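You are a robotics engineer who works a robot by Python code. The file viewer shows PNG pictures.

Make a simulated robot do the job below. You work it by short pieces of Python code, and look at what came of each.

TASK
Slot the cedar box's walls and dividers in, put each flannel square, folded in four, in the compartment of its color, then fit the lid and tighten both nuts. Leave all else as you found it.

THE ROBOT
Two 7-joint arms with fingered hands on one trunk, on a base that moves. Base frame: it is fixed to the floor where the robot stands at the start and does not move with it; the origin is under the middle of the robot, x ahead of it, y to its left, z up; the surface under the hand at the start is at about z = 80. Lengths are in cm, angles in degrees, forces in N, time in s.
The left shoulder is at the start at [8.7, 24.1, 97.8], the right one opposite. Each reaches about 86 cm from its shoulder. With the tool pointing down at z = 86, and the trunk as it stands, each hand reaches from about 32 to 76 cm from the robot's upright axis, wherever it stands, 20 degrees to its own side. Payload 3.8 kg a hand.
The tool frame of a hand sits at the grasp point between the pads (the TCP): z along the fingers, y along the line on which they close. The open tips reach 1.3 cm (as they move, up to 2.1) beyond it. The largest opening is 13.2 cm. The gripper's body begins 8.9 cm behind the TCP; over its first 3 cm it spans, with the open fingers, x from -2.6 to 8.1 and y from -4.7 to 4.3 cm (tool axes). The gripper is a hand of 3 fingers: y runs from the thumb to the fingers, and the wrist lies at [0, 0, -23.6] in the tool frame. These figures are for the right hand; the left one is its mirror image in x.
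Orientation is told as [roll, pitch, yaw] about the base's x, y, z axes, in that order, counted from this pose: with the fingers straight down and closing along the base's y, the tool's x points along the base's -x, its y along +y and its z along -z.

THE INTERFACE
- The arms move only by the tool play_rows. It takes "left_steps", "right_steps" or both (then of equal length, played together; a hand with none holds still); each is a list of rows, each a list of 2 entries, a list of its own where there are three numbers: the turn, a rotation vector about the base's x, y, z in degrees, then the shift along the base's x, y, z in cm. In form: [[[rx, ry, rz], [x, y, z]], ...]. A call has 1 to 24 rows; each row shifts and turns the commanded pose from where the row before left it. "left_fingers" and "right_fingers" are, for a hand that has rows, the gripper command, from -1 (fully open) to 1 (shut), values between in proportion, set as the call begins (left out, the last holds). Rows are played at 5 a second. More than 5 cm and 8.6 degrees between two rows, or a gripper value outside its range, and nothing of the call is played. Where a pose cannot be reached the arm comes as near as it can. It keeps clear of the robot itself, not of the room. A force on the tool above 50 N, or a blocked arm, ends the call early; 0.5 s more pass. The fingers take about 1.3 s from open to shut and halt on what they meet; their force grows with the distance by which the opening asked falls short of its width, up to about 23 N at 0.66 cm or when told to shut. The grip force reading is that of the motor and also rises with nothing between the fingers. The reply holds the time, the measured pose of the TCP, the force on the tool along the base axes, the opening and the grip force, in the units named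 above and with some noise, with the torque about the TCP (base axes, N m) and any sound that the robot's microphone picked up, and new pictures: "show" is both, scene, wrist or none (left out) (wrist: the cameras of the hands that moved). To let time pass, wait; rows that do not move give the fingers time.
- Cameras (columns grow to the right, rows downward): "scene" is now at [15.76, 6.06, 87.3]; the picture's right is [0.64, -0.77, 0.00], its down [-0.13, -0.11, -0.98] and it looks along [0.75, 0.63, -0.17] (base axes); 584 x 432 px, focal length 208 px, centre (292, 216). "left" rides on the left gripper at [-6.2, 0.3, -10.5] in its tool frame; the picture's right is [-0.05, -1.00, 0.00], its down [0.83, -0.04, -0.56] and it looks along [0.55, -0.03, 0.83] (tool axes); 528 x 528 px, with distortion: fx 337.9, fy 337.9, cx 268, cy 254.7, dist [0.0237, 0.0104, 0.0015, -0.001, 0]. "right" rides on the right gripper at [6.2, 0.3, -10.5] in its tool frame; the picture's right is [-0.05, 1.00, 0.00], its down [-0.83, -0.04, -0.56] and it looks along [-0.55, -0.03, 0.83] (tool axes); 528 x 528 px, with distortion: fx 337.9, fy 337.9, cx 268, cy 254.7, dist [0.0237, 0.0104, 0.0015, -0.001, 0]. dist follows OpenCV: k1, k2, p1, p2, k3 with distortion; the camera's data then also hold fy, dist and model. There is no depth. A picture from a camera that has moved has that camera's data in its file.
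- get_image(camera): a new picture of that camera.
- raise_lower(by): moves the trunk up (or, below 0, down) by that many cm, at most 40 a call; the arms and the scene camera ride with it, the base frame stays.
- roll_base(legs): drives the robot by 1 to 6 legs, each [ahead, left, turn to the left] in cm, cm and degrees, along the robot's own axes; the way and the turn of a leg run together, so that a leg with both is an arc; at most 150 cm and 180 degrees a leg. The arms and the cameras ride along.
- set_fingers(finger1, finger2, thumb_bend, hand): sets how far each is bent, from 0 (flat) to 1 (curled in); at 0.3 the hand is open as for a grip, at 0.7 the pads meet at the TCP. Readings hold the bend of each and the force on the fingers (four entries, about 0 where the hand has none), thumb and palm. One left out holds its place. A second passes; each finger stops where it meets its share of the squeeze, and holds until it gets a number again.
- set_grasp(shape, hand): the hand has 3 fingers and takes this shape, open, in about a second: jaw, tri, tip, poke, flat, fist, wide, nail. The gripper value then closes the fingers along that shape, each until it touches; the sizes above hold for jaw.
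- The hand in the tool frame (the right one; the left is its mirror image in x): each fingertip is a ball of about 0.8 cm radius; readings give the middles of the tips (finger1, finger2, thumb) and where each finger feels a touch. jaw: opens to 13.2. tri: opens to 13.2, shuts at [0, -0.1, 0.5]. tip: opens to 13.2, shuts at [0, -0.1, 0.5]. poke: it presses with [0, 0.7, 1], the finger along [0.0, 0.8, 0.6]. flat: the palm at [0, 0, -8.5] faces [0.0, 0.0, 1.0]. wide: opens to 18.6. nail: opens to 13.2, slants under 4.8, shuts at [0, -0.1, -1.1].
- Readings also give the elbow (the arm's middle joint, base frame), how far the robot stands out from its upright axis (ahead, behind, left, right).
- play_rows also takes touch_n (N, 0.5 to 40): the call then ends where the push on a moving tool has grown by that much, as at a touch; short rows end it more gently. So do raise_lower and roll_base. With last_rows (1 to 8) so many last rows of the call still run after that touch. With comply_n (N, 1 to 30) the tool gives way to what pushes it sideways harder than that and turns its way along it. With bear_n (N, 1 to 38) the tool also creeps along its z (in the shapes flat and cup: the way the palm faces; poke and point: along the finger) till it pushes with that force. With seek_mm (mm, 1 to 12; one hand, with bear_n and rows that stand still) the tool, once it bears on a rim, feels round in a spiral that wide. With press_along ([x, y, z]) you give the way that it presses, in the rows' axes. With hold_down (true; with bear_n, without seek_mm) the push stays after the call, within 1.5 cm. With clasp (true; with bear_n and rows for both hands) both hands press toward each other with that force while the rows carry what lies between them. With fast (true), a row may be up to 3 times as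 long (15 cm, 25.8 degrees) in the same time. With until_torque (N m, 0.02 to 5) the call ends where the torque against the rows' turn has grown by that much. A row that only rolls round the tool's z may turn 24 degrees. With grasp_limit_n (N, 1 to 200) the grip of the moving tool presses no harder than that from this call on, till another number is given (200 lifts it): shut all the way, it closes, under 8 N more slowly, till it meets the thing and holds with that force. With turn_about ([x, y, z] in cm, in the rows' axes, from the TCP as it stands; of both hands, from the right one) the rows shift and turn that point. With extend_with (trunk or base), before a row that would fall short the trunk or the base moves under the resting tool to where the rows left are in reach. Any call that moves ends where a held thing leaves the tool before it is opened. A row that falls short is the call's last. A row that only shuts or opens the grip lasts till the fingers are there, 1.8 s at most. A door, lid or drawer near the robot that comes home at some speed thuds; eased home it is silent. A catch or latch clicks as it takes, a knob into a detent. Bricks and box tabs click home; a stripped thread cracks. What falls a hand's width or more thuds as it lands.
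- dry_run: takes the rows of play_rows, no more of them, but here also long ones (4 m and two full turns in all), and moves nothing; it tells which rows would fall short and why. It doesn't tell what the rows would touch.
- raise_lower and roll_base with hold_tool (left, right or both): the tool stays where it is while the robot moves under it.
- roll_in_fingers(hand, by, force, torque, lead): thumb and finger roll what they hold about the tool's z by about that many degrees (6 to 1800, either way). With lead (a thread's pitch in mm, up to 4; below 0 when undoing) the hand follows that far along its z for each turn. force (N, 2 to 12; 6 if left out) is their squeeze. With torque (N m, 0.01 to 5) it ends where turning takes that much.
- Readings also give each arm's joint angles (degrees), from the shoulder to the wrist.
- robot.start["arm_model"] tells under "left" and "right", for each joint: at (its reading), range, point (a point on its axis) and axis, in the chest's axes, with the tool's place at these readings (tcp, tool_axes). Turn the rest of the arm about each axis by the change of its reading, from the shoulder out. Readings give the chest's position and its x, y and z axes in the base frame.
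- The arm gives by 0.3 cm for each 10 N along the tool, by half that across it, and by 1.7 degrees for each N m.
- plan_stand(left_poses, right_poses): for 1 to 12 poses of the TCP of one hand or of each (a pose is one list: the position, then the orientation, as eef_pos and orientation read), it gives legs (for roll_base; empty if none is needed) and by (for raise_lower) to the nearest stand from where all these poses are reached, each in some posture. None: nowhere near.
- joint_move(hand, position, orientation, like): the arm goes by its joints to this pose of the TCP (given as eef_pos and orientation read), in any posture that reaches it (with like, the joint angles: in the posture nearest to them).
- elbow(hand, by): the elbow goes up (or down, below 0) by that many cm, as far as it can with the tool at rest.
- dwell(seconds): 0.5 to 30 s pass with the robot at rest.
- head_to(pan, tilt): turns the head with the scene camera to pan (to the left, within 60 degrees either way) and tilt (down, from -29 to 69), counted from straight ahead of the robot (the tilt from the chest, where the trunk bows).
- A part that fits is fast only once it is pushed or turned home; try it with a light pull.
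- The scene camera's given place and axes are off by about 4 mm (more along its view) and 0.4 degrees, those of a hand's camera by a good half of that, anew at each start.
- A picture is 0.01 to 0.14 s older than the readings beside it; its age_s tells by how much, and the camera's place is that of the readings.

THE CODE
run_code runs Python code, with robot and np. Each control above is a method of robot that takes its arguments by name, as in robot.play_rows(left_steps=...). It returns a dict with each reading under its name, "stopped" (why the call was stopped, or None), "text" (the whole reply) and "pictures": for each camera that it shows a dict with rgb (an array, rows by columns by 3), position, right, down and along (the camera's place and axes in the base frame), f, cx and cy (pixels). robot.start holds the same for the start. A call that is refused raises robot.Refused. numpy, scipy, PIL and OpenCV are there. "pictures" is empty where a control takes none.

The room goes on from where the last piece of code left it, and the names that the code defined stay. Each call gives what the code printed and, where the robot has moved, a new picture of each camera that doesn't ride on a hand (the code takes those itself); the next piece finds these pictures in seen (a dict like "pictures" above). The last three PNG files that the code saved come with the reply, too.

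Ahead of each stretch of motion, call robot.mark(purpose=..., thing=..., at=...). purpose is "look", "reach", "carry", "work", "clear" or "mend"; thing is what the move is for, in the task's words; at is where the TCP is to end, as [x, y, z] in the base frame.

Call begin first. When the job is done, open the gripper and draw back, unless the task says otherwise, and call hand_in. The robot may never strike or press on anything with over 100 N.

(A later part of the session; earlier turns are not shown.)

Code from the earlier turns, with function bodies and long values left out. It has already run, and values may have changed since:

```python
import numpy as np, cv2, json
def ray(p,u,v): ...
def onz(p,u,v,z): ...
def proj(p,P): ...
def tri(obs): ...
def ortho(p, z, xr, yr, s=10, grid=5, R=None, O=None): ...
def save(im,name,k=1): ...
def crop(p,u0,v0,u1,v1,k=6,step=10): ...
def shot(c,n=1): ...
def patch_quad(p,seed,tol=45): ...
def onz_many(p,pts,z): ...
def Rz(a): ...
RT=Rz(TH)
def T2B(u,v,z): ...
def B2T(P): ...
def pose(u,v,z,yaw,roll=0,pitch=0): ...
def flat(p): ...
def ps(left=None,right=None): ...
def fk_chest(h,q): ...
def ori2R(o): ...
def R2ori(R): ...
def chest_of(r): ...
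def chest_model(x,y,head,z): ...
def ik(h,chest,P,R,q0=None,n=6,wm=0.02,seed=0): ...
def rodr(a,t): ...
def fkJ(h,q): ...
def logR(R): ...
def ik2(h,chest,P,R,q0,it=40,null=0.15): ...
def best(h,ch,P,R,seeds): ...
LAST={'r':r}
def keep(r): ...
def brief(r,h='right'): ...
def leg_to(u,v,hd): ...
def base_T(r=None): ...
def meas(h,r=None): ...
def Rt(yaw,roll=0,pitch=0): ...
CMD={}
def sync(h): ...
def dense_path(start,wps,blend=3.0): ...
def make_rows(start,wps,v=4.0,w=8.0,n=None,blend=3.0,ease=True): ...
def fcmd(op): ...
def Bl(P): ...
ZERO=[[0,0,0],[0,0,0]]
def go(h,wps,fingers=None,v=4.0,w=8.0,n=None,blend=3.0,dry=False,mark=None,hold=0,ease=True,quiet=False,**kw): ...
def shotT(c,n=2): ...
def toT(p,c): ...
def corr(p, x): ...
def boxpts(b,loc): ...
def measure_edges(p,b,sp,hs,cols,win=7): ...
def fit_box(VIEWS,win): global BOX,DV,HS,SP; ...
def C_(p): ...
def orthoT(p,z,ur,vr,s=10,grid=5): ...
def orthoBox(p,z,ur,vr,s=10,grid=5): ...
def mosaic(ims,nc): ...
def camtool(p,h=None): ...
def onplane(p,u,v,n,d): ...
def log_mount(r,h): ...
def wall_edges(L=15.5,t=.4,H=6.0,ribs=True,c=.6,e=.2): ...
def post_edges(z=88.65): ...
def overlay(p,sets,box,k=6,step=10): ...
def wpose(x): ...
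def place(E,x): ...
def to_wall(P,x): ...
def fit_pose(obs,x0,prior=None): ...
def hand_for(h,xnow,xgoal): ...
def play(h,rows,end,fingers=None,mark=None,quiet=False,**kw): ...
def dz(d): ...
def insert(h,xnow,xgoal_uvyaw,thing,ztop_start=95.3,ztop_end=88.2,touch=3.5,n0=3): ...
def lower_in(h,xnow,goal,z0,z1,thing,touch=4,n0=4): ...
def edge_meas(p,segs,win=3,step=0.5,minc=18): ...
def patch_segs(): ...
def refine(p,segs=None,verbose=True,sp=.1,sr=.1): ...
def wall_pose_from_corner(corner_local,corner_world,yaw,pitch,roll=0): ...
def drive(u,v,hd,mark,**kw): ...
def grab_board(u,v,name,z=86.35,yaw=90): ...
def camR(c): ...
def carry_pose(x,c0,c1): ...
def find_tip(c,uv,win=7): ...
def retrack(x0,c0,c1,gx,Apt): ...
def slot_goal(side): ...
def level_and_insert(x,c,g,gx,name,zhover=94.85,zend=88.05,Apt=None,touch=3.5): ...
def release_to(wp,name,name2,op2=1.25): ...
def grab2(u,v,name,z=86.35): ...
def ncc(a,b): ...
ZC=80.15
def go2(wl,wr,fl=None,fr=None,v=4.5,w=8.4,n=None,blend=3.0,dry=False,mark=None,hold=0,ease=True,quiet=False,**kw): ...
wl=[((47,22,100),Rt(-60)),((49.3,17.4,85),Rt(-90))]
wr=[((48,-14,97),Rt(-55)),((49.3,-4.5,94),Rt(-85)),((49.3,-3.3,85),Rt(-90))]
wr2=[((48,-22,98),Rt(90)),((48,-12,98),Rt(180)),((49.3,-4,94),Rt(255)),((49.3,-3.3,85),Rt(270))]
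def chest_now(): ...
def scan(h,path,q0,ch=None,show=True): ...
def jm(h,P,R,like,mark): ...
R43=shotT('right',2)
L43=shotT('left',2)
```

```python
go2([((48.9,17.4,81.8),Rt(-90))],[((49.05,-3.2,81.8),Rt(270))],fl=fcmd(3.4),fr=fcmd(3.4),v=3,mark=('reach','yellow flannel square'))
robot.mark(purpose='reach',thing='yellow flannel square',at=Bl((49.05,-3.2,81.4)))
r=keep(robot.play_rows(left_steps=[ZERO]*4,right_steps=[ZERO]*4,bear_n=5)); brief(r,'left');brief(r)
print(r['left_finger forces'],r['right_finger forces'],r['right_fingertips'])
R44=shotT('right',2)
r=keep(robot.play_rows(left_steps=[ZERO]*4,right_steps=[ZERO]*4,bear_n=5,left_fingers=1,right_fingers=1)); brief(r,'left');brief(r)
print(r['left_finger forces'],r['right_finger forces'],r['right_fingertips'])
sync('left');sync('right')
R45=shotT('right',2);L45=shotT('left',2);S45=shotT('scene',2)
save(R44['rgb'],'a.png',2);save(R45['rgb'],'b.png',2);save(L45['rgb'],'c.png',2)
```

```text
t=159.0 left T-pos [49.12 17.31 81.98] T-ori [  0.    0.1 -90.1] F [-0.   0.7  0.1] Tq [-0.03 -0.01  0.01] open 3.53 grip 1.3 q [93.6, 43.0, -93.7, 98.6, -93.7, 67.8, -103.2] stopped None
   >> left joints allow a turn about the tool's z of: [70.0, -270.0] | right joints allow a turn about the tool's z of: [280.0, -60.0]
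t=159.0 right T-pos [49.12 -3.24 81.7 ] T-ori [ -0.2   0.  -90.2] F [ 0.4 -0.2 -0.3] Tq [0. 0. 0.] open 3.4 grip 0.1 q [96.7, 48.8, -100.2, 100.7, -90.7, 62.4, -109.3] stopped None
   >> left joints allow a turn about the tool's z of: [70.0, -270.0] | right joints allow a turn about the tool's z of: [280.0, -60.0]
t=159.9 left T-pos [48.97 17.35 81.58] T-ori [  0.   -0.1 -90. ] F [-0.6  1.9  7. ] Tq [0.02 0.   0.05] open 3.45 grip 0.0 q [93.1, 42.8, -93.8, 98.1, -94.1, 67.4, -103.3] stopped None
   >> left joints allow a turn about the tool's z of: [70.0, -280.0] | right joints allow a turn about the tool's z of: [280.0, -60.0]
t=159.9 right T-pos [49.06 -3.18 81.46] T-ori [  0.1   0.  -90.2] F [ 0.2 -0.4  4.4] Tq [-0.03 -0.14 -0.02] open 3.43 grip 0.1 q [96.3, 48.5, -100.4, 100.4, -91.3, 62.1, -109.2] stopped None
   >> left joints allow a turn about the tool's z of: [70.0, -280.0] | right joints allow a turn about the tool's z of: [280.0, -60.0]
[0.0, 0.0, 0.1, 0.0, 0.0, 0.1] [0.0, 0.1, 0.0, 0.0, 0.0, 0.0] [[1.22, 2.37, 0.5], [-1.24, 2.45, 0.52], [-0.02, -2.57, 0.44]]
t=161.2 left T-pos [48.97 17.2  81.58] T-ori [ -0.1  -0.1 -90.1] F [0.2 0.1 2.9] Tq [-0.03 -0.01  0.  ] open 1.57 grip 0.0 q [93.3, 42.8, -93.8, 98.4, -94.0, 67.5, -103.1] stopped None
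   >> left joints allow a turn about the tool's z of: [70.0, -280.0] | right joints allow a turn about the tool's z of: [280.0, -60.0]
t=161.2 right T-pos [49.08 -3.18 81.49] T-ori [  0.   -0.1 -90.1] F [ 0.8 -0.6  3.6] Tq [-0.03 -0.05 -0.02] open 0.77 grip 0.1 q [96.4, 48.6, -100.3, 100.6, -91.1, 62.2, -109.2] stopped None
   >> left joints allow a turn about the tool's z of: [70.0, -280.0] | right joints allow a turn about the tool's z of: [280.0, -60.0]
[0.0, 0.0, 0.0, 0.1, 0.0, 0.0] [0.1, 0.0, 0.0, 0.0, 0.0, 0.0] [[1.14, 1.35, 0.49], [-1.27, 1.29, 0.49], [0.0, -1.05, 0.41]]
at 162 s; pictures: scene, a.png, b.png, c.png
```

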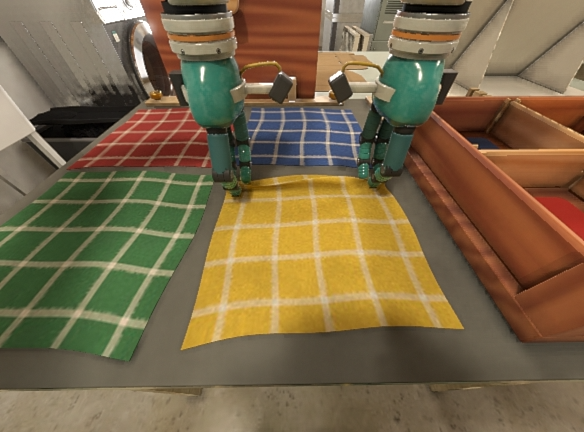

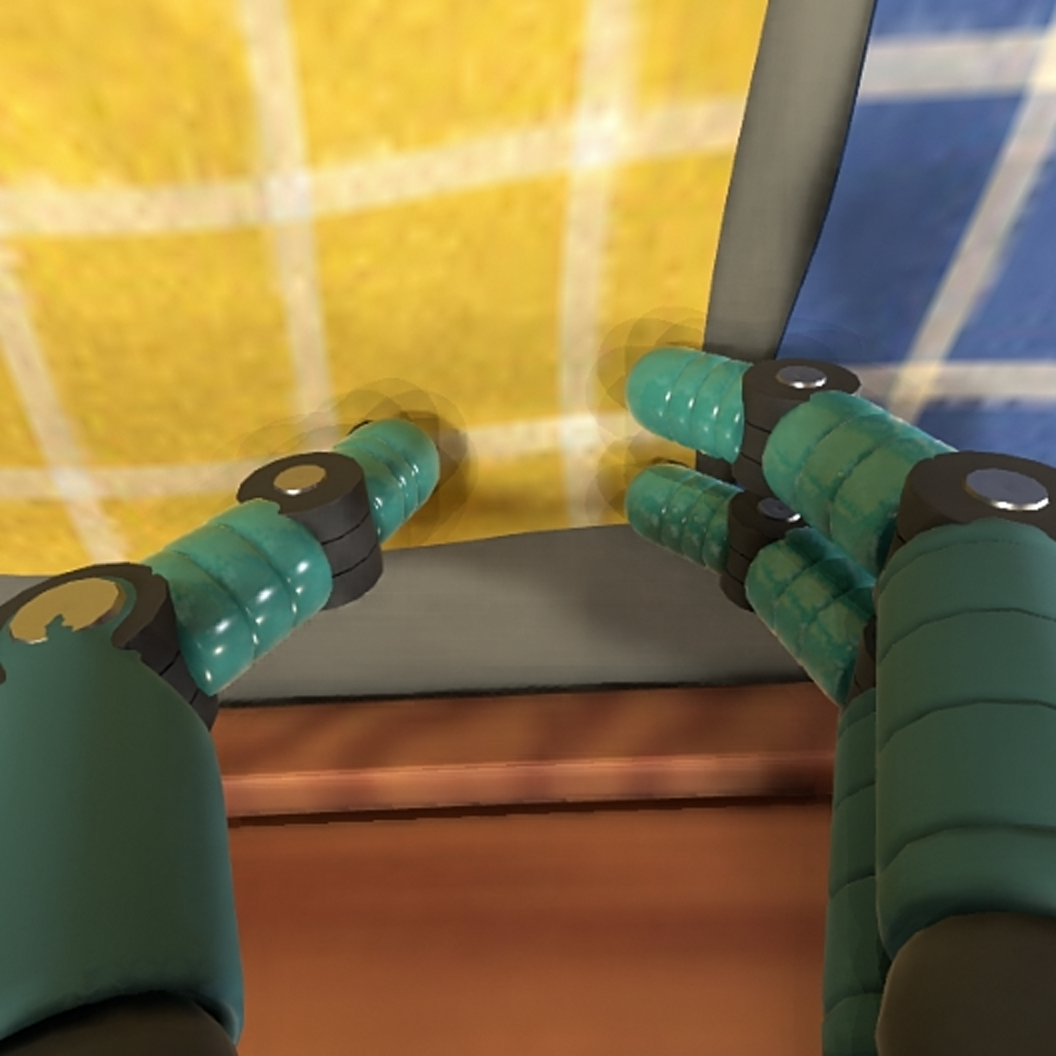

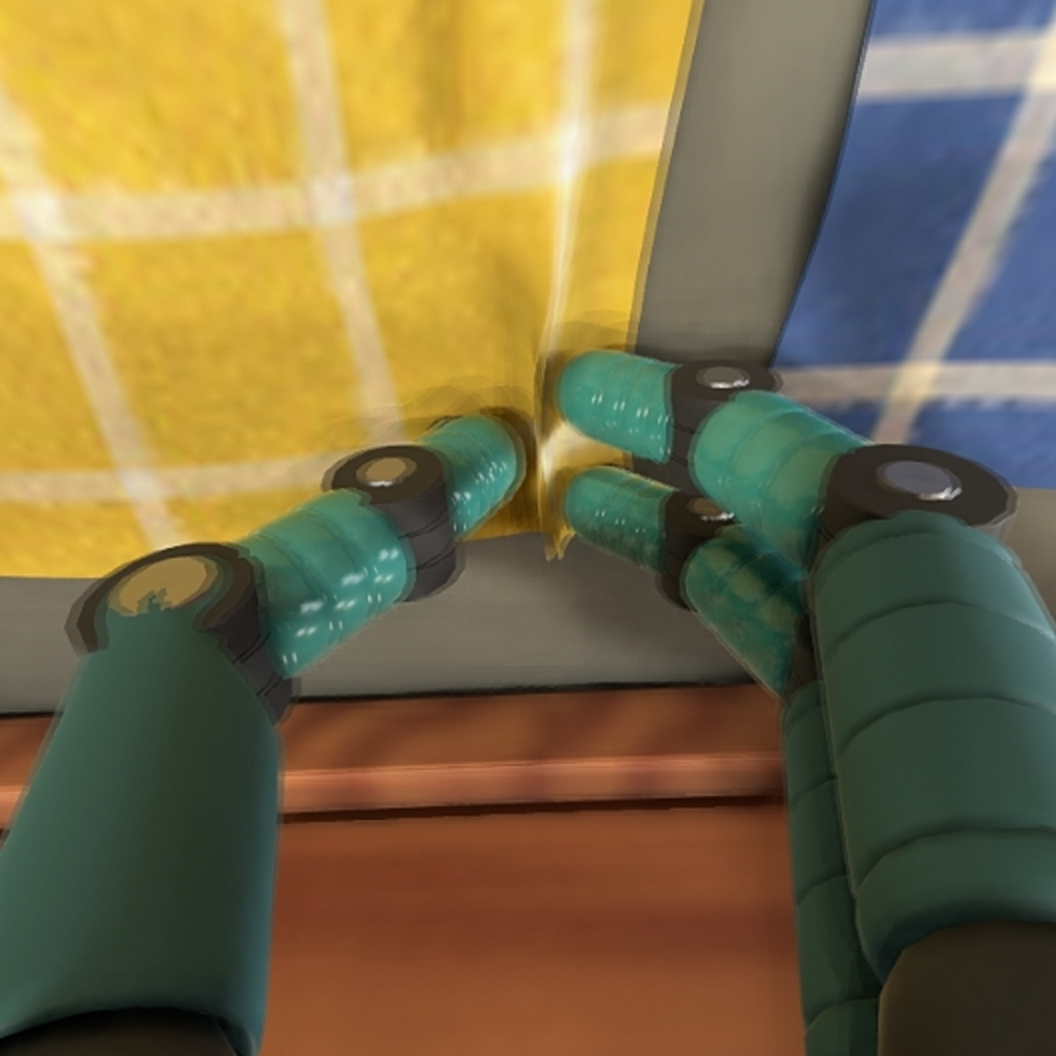

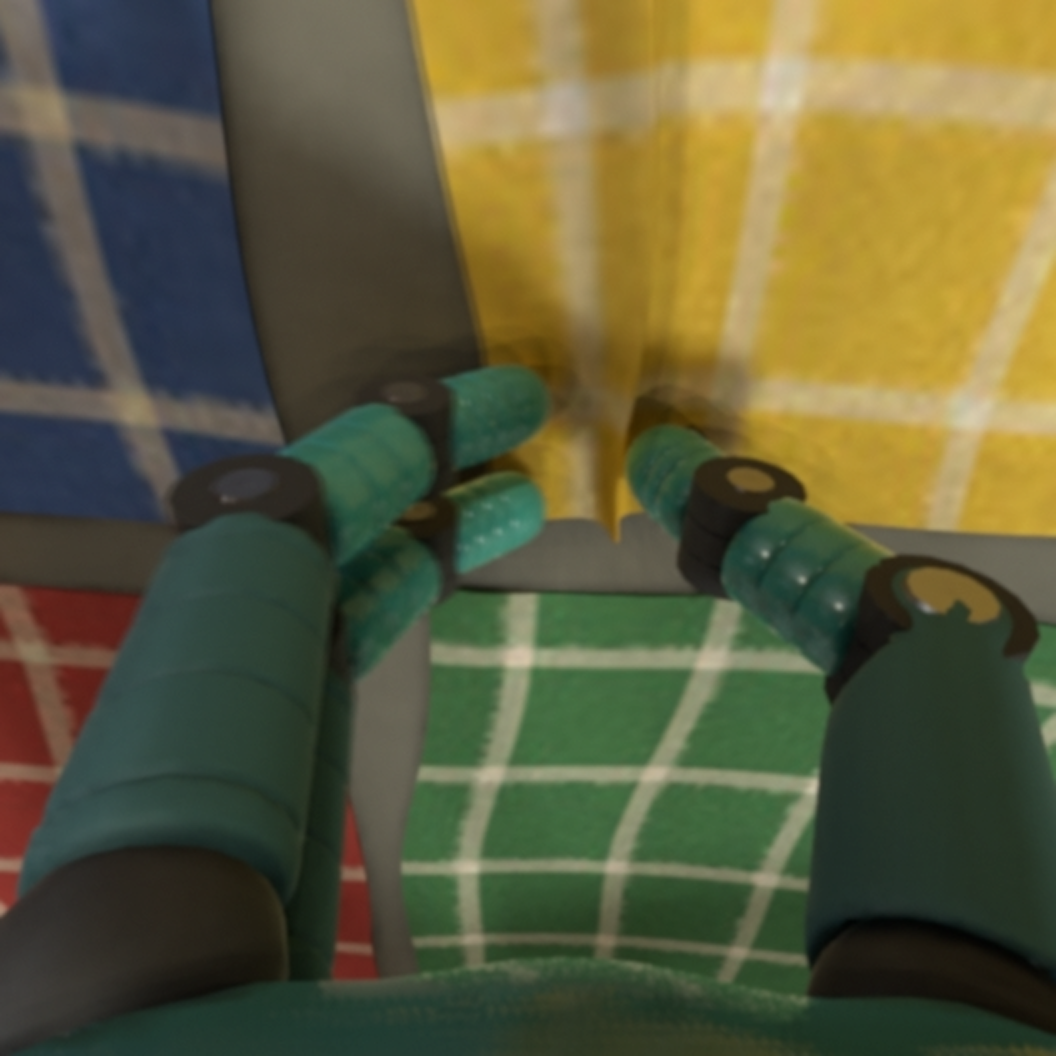

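```python
r=keep(robot.play_rows(left_steps=[ZERO]*4,right_steps=[ZERO]*4)); brief(r,'left');brief(r)
print(r['left_finger forces'],r['right_finger forces'],r['right_fingertips'],r['left_fingertips'])
R45=shotT('right',1);L45=shotT('left',1);S45=shotT('scene',2)
save(crop(S45,190,110,430,250,5),'a.png');save(R45['rgb'],'b.png',2);save(L45['rgb'],'c.png',2)
```

```text
t=163.3 left T-pos [49.05 17.31 81.52] T-ori [  0.   -0.1 -90.1] F [ 0.5 -2.1  2.5] Tq [0.   0.01 0.02] open 0.45 grip 22.8 q [93.2, 42.8, -93.8, 98.3, -94.1, 67.4, -103.1] stopped None
   >> left joints allow a turn about the tool's z of: [70.0, -280.0] | right joints allow a turn about the tool's z of: [280.0, -60.0]
t=163.3 right T-pos [49.14 -3.09 81.55] T-ori [  0.1  -0.1 -90.1] F [1.5 1.  4.5] Tq [-0.02 -0.04  0.  ] open 0.0 grip 22.8 q [96.4, 48.6, -100.3, 100.6, -91.2, 62.2, -109.1] stopped None
   >> left joints allow a turn about the tool's z of: [70.0, -280.0] | right joints allow a turn about the tool's z of: [280.0, -60.0]
[0.0, 0.0, 0.0, 0.0, 0.1, 0.1] [0.1, 0.1, 0.1, 0.0, 0.0, 0.0] [[1.18, 0.45, 0.48], [-1.2, 0.73, 0.54], [0.0, -0.47, 0.39]] [[-1.14, -0.07, 0.27], [1.25, -0.29, 0.35], [0.0, -1.38, 0.24]]
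at 163 s; pictures: scene, a.png, b.png, c.png
```

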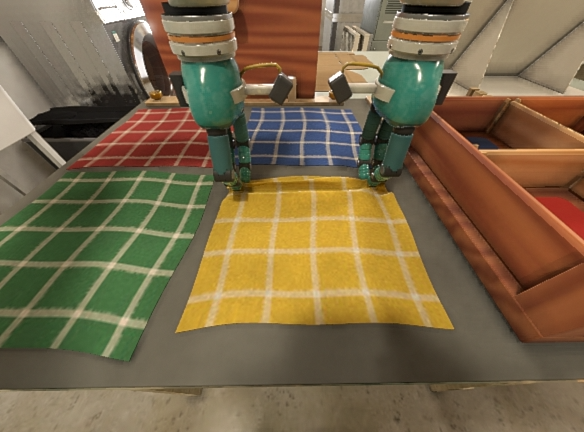

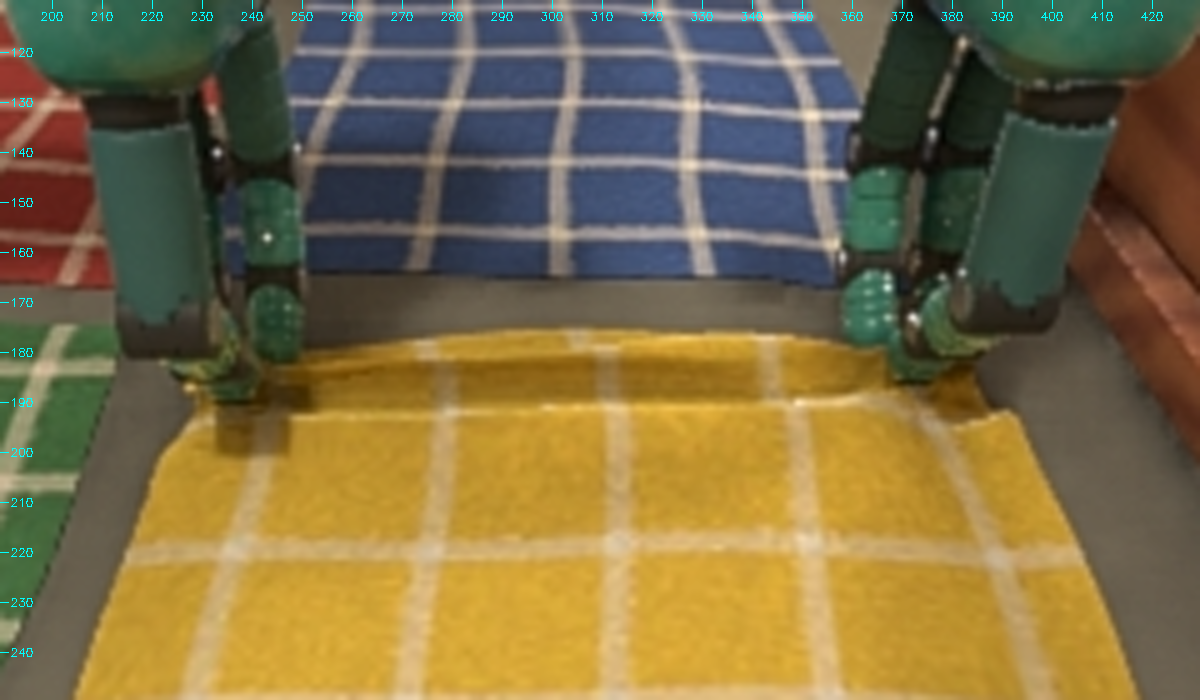

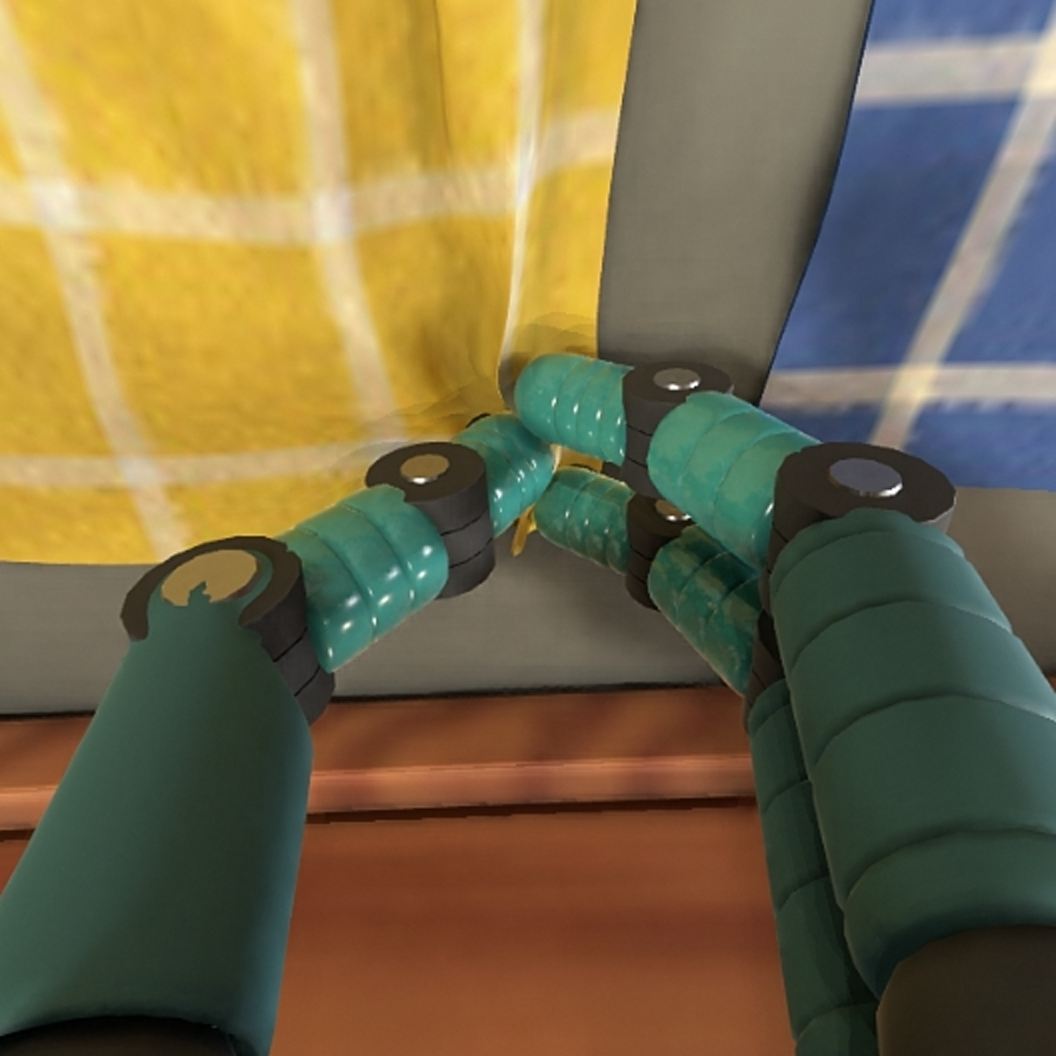

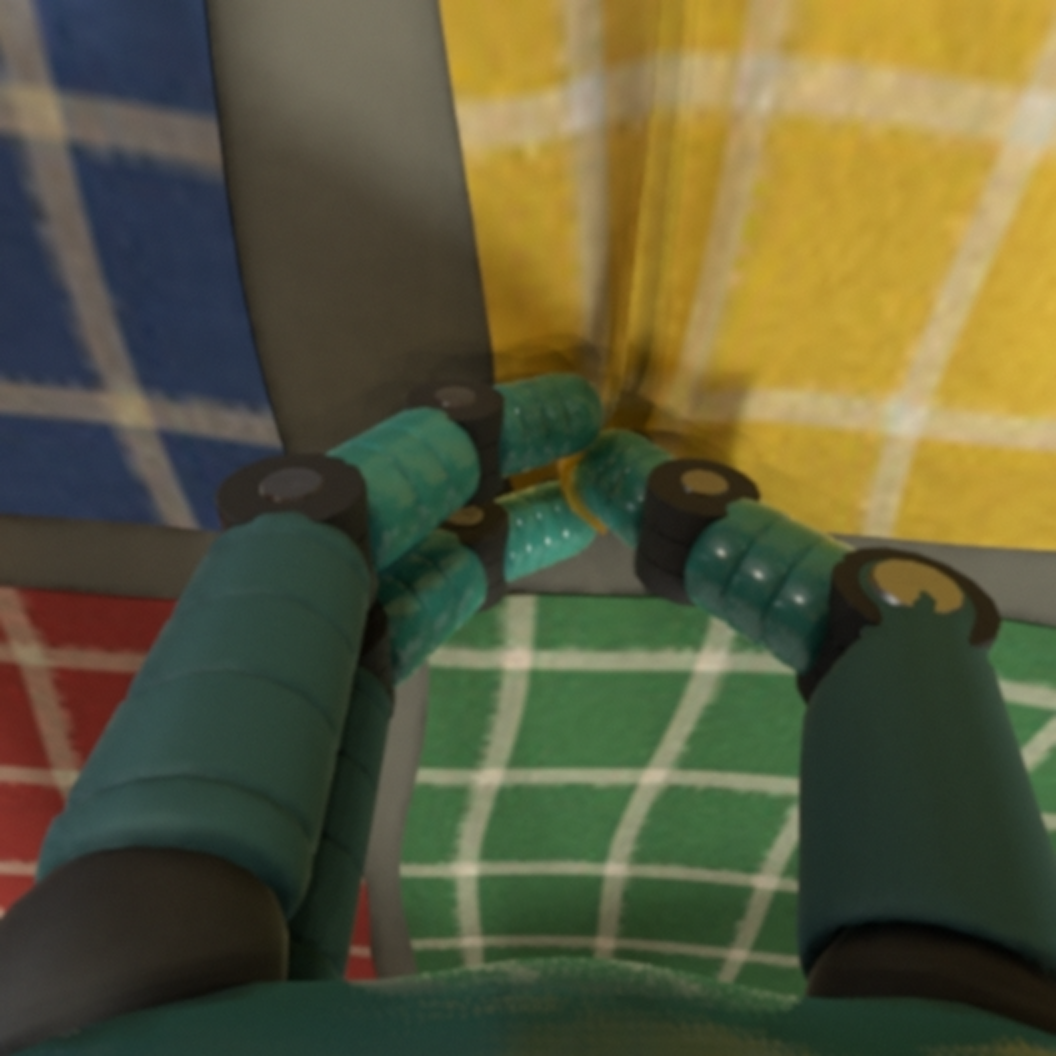

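```python
sync('left');sync('right')
wl=[((49,17.1,84),Rt(-90)),((50,17.1,95),Rt(-90)),((52.3,17.1,104),Rt(-90))]
wr=[((49.1,-2.9,84),Rt(270)),((49.3,-2.9,95),Rt(270)),((51.5,-2.9,104),Rt(270))]
if go2(wl,wr,dry=True,v=2.2):
    go2(wl,wr,v=2.2,mark=('work','yellow flannel square'),hold=2)
R46=shotT('right',1);L46=shotT('left',1);S46=shotT('scene',2)
save(S46['rgb'],'a.png',2);save(R46['rgb'],'b.png',1.5);save(L46['rgb'],'c.png',1.5)
```

```text
12 rows: every row is in reach
t=166.2 left T-pos [ 52.27  17.32 103.8 ] T-ori [ -0.1  -0.1 -90.1] F [-0.6 -0.8  0.2] Tq [-0.02  0.03  0.  ] open 0.4 grip 23.1 q [111.3, 49.5, -81.4, 93.1, -73.7, 87.8, -112.2] stopped None
   >> left joints allow a turn about the tool's z of: [60.0, -310.0] | right joints allow a turn about the tool's z of: [320.0, -50.0]
t=166.2 right T-pos [ 51.37  -3.07 103.83] T-ori [ -0.2   0.  -90.2] F [-0.1  0.8 -0.3] Tq [-0.   -0.01 -0.02] open 0.0 grip 22.9 q [114.8, 56.6, -88.3, 97.6, -70.4, 83.8, -118.1] stopped None
   >> left joints allow a turn about the tool's z of: [60.0, -310.0] | right joints allow a turn about the tool's z of: [320.0, -50.0]
at 167 s; pictures: scene, a.png, b.png, c.png
```

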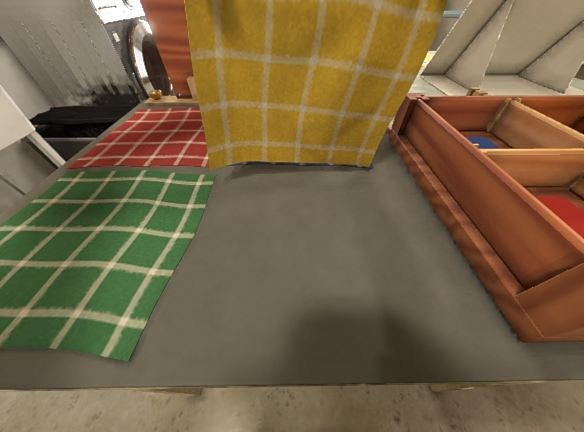

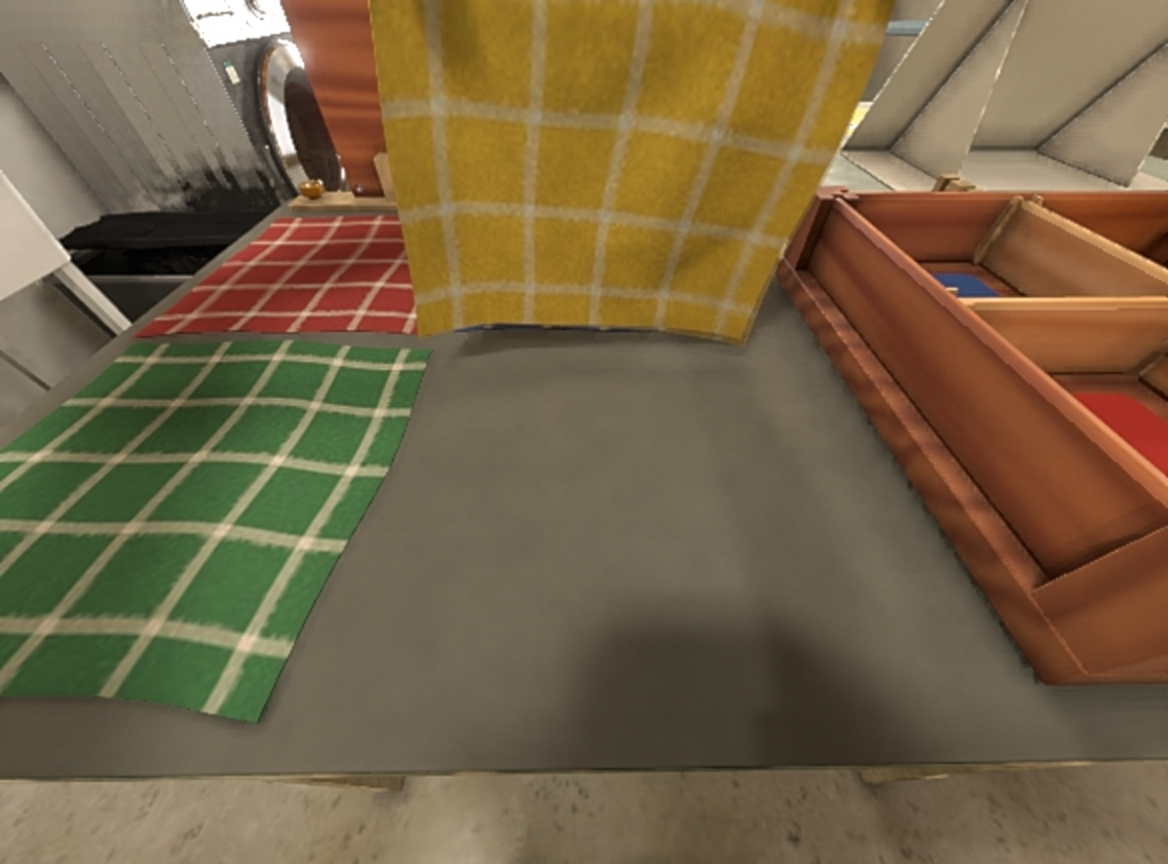

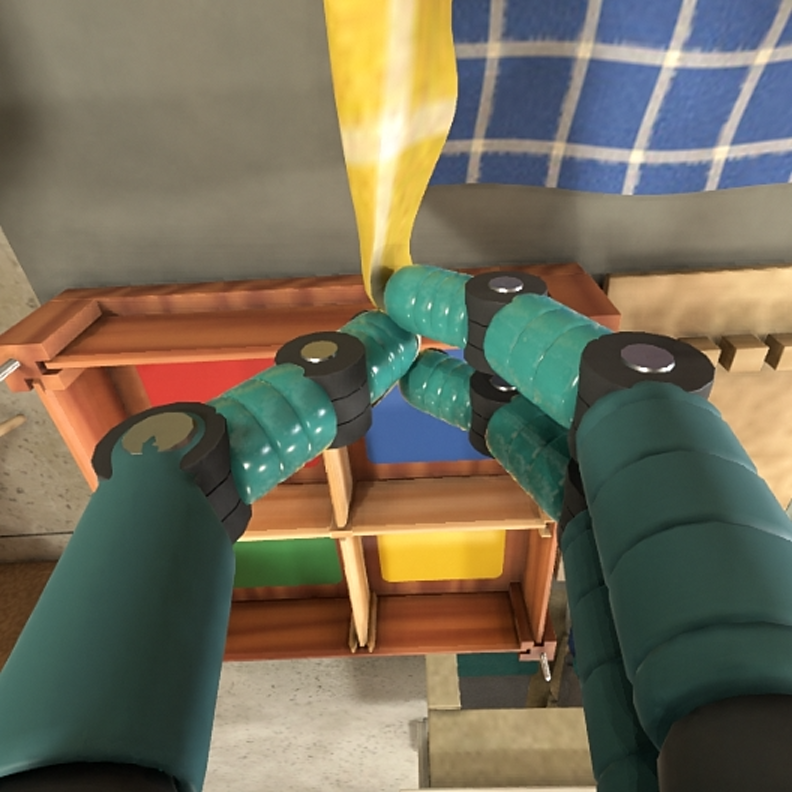

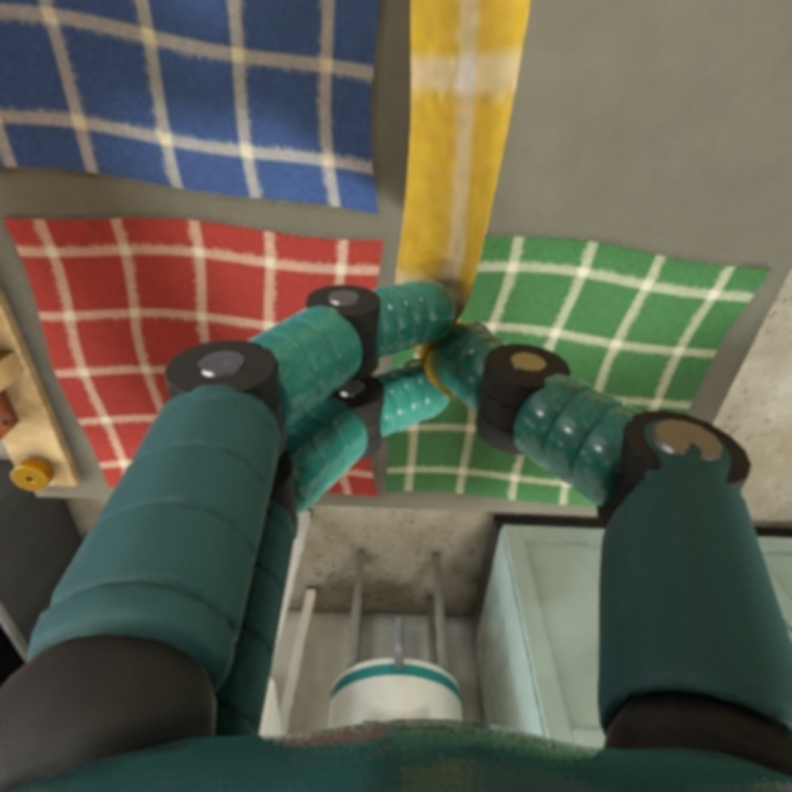

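```python
s46=C_(S46); print(onplane(s46,210,167.5,[1,0,0],51),onplane(s46,372.5,171,[1,0,0],50.5),onplane(s46,290,163,[1,0,0],51.3))
def both(path,dl=(0.8,17.1),dr=(0,-2.9),yl=-90,yr=270):
    return [((u+dl[0],dl[1],z),Rt(yl)) for u,z in path],[((u+dr[0],dr[1],z),Rt(yr)) for u,z in path]
wl,wr=both([(50.3,102.6),(44.5,98.8),(36,91)])
if go2(wl,wr,dry=True,v=1.8):
    go2(wl,wr,v=1.8,mark=('work','yellow flannel square'),hold=1)
R47=shotT('right',1);L47=shotT('left',1);S47=shotT('scene',2)
save(S47['rgb'],'a.png',2);save(mosaic([L47['rgb'],R47['rgb']],2),'b.png',1.5)
save(mosaic([orthoT(C_(L47),ZC,(28,58),(8,28),25,1),orthoT(C_(R47),ZC,(28,58),(-14,6),25,1)],2),'c.png')
```

```text
[51.         21.63786736 82.12337819] [50.5        -3.43815863 81.60340662] [51.3         9.35422472 82.6242835 ]
13 rows: every row is in reach
t=171.1 left T-pos [36.77 17.18 91.03] T-ori [ -0.1   0.  -90. ] F [ 0.6 -0.2 -0.2] Tq [-0.02 -0.    0.03] open 0.39 grip 22.9 q [102.2, 50.6, -89.2, 128.4, -91.1, 73.8, -80.1] stopped None
   >> left joints allow a turn about the tool's z of: [90.0, -250.0] | right joints allow a turn about the tool's z of: [260.0, -80.0]
t=171.1 right T-pos [35.9  -2.95 90.85] T-ori [ -0.2   0.  -90.2] F [0.2 0.8 0.3] Tq [-0.03 -0.04 -0.03] open 0.0 grip 23.3 q [105.9, 59.7, -96.5, 133.6, -91.0, 68.4, -86.3] stopped None
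   >> left joints allow a turn about the tool's z of: [90.0, -250.0] | right joints allow a turn about the tool's z of: [260.0, -80.0]
at 171 s; pictures: scene, a.png, b.png, c.png
```

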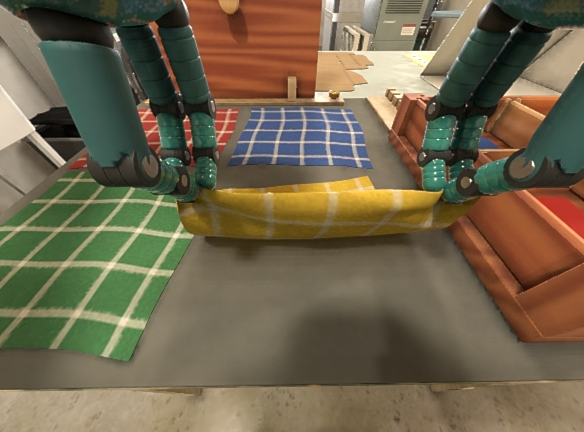

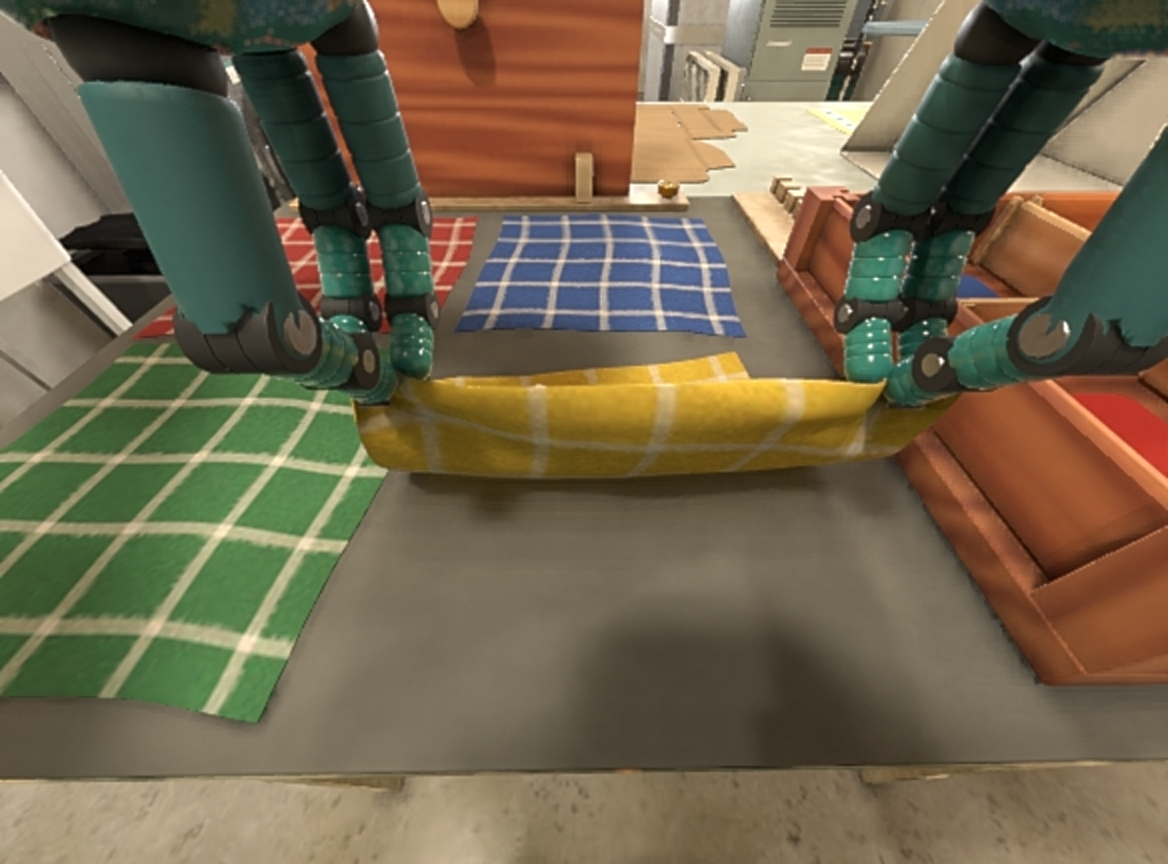

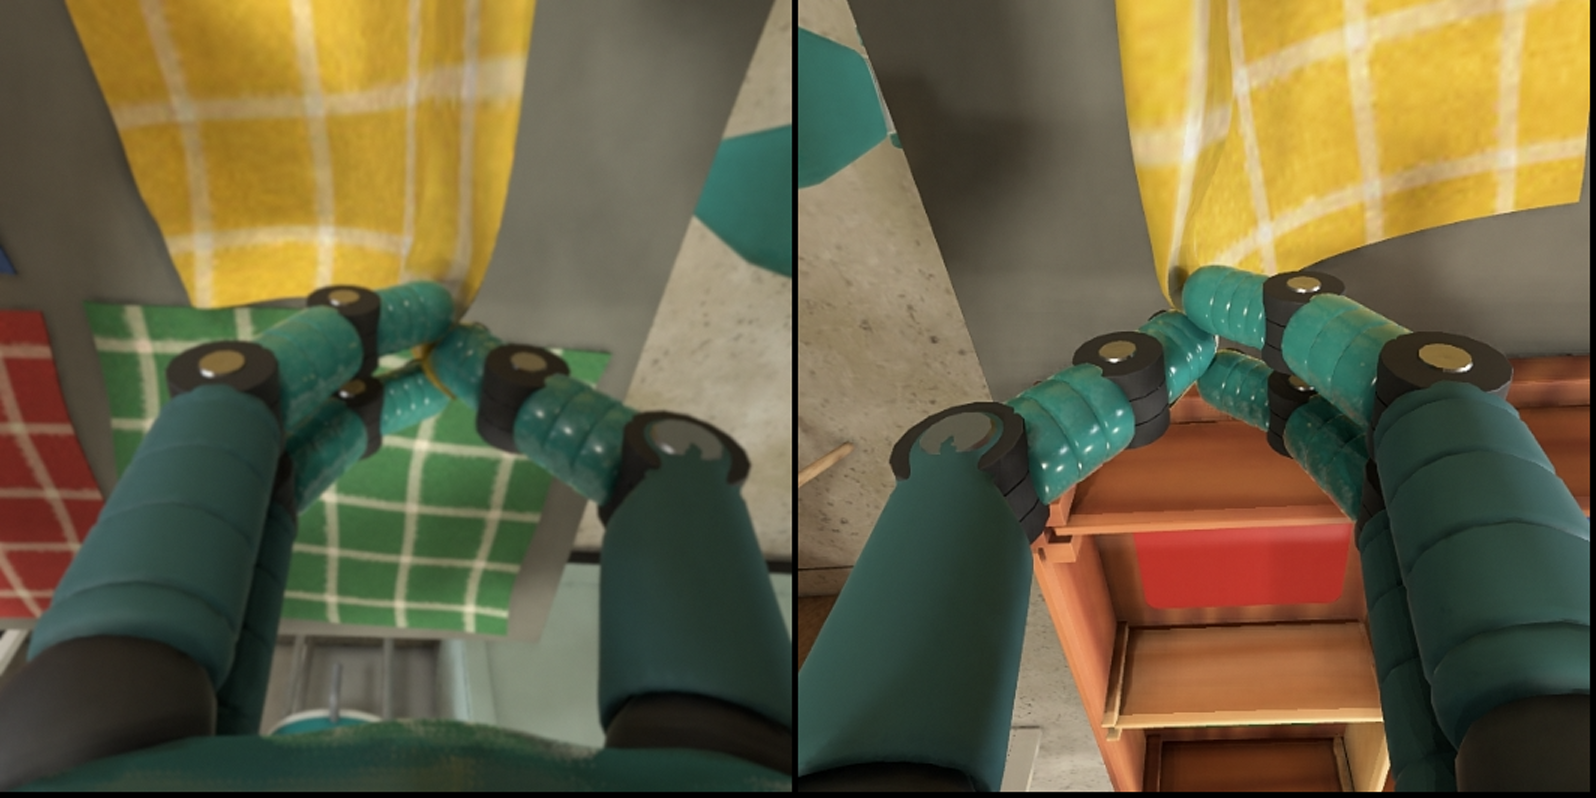

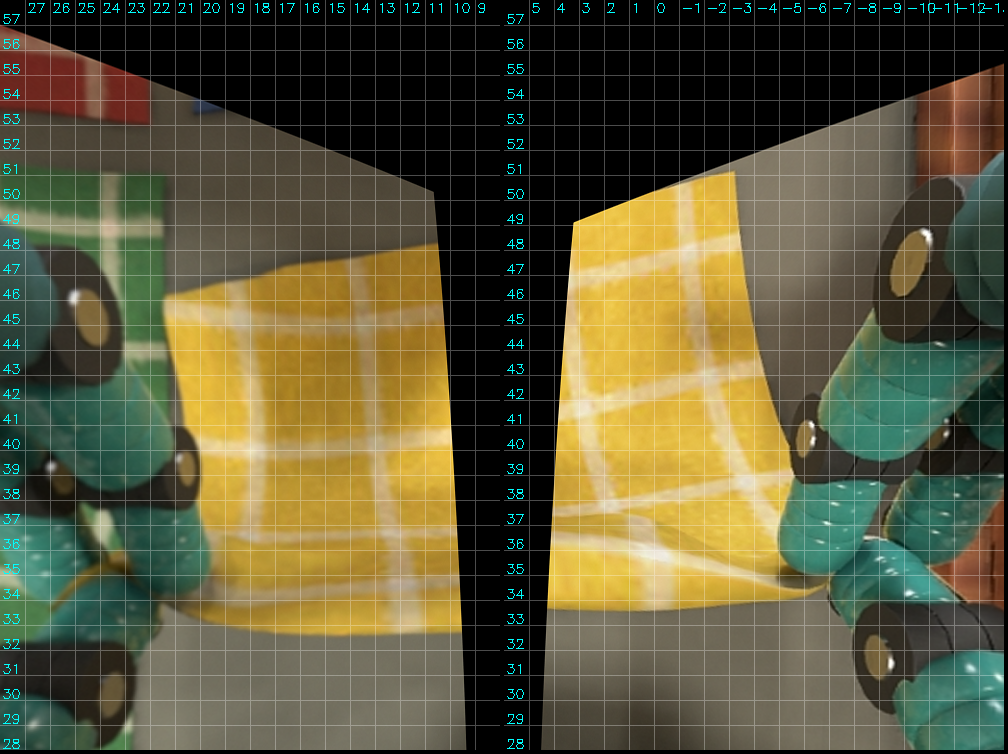

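```python
wl,wr=both([(32,91.5)],dl=(0.6,16.8),dr=(0,-3.2))
if go2(wl,wr,dry=True,v=1.2):
    go2(wl,wr,v=1.2,mark=('work','yellow flannel square'),hold=1)
R47=shotT('right',1);L47=shotT('left',1);S47=shotT('scene',2)
save(S47['rgb'],'a.png',2);save(mosaic([L47['rgb'],R47['rgb']],2),'b.png',1.5)
save(mosaic([orthoT(C_(L47),ZC,(26,56),(8,28),25,1),orthoT(C_(R47),ZC,(26,56),(-14,6),25,1)],2),'c.png')
```

```text
5 rows: every row is in reach
t=172.6 left T-pos [32.4  16.86 91.47] T-ori [  0.    0.  -90.1] F [-0.1 -0.5  0.4] Tq [-0.01 -0.02  0.  ] open 0.39 grip 22.8 q [104.1, 49.2, -89.3, 136.0, -92.1, 73.8, -70.7] stopped None
   >> left joints allow a turn about the tool's z of: [100.0, -240.0] | right joints allow a turn about the tool's z of: [250.0, -90.0]
t=172.6 right T-pos [31.85 -3.26 91.4 ] T-ori [ -0.2   0.  -90.2] F [-0.2 -1.1 -0.3] Tq [0.01 0.02 0.  ] open 0.0 grip 22.6 q [107.6, 60.7, -96.9, 141.8, -92.7, 68.4, -78.7] stopped None
   >> left joints allow a turn about the tool's z of: [100.0, -240.0] | right joints allow a turn about the tool's z of: [250.0, -90.0]
at 173 s; pictures: scene, a.png, b.png, c.png
```

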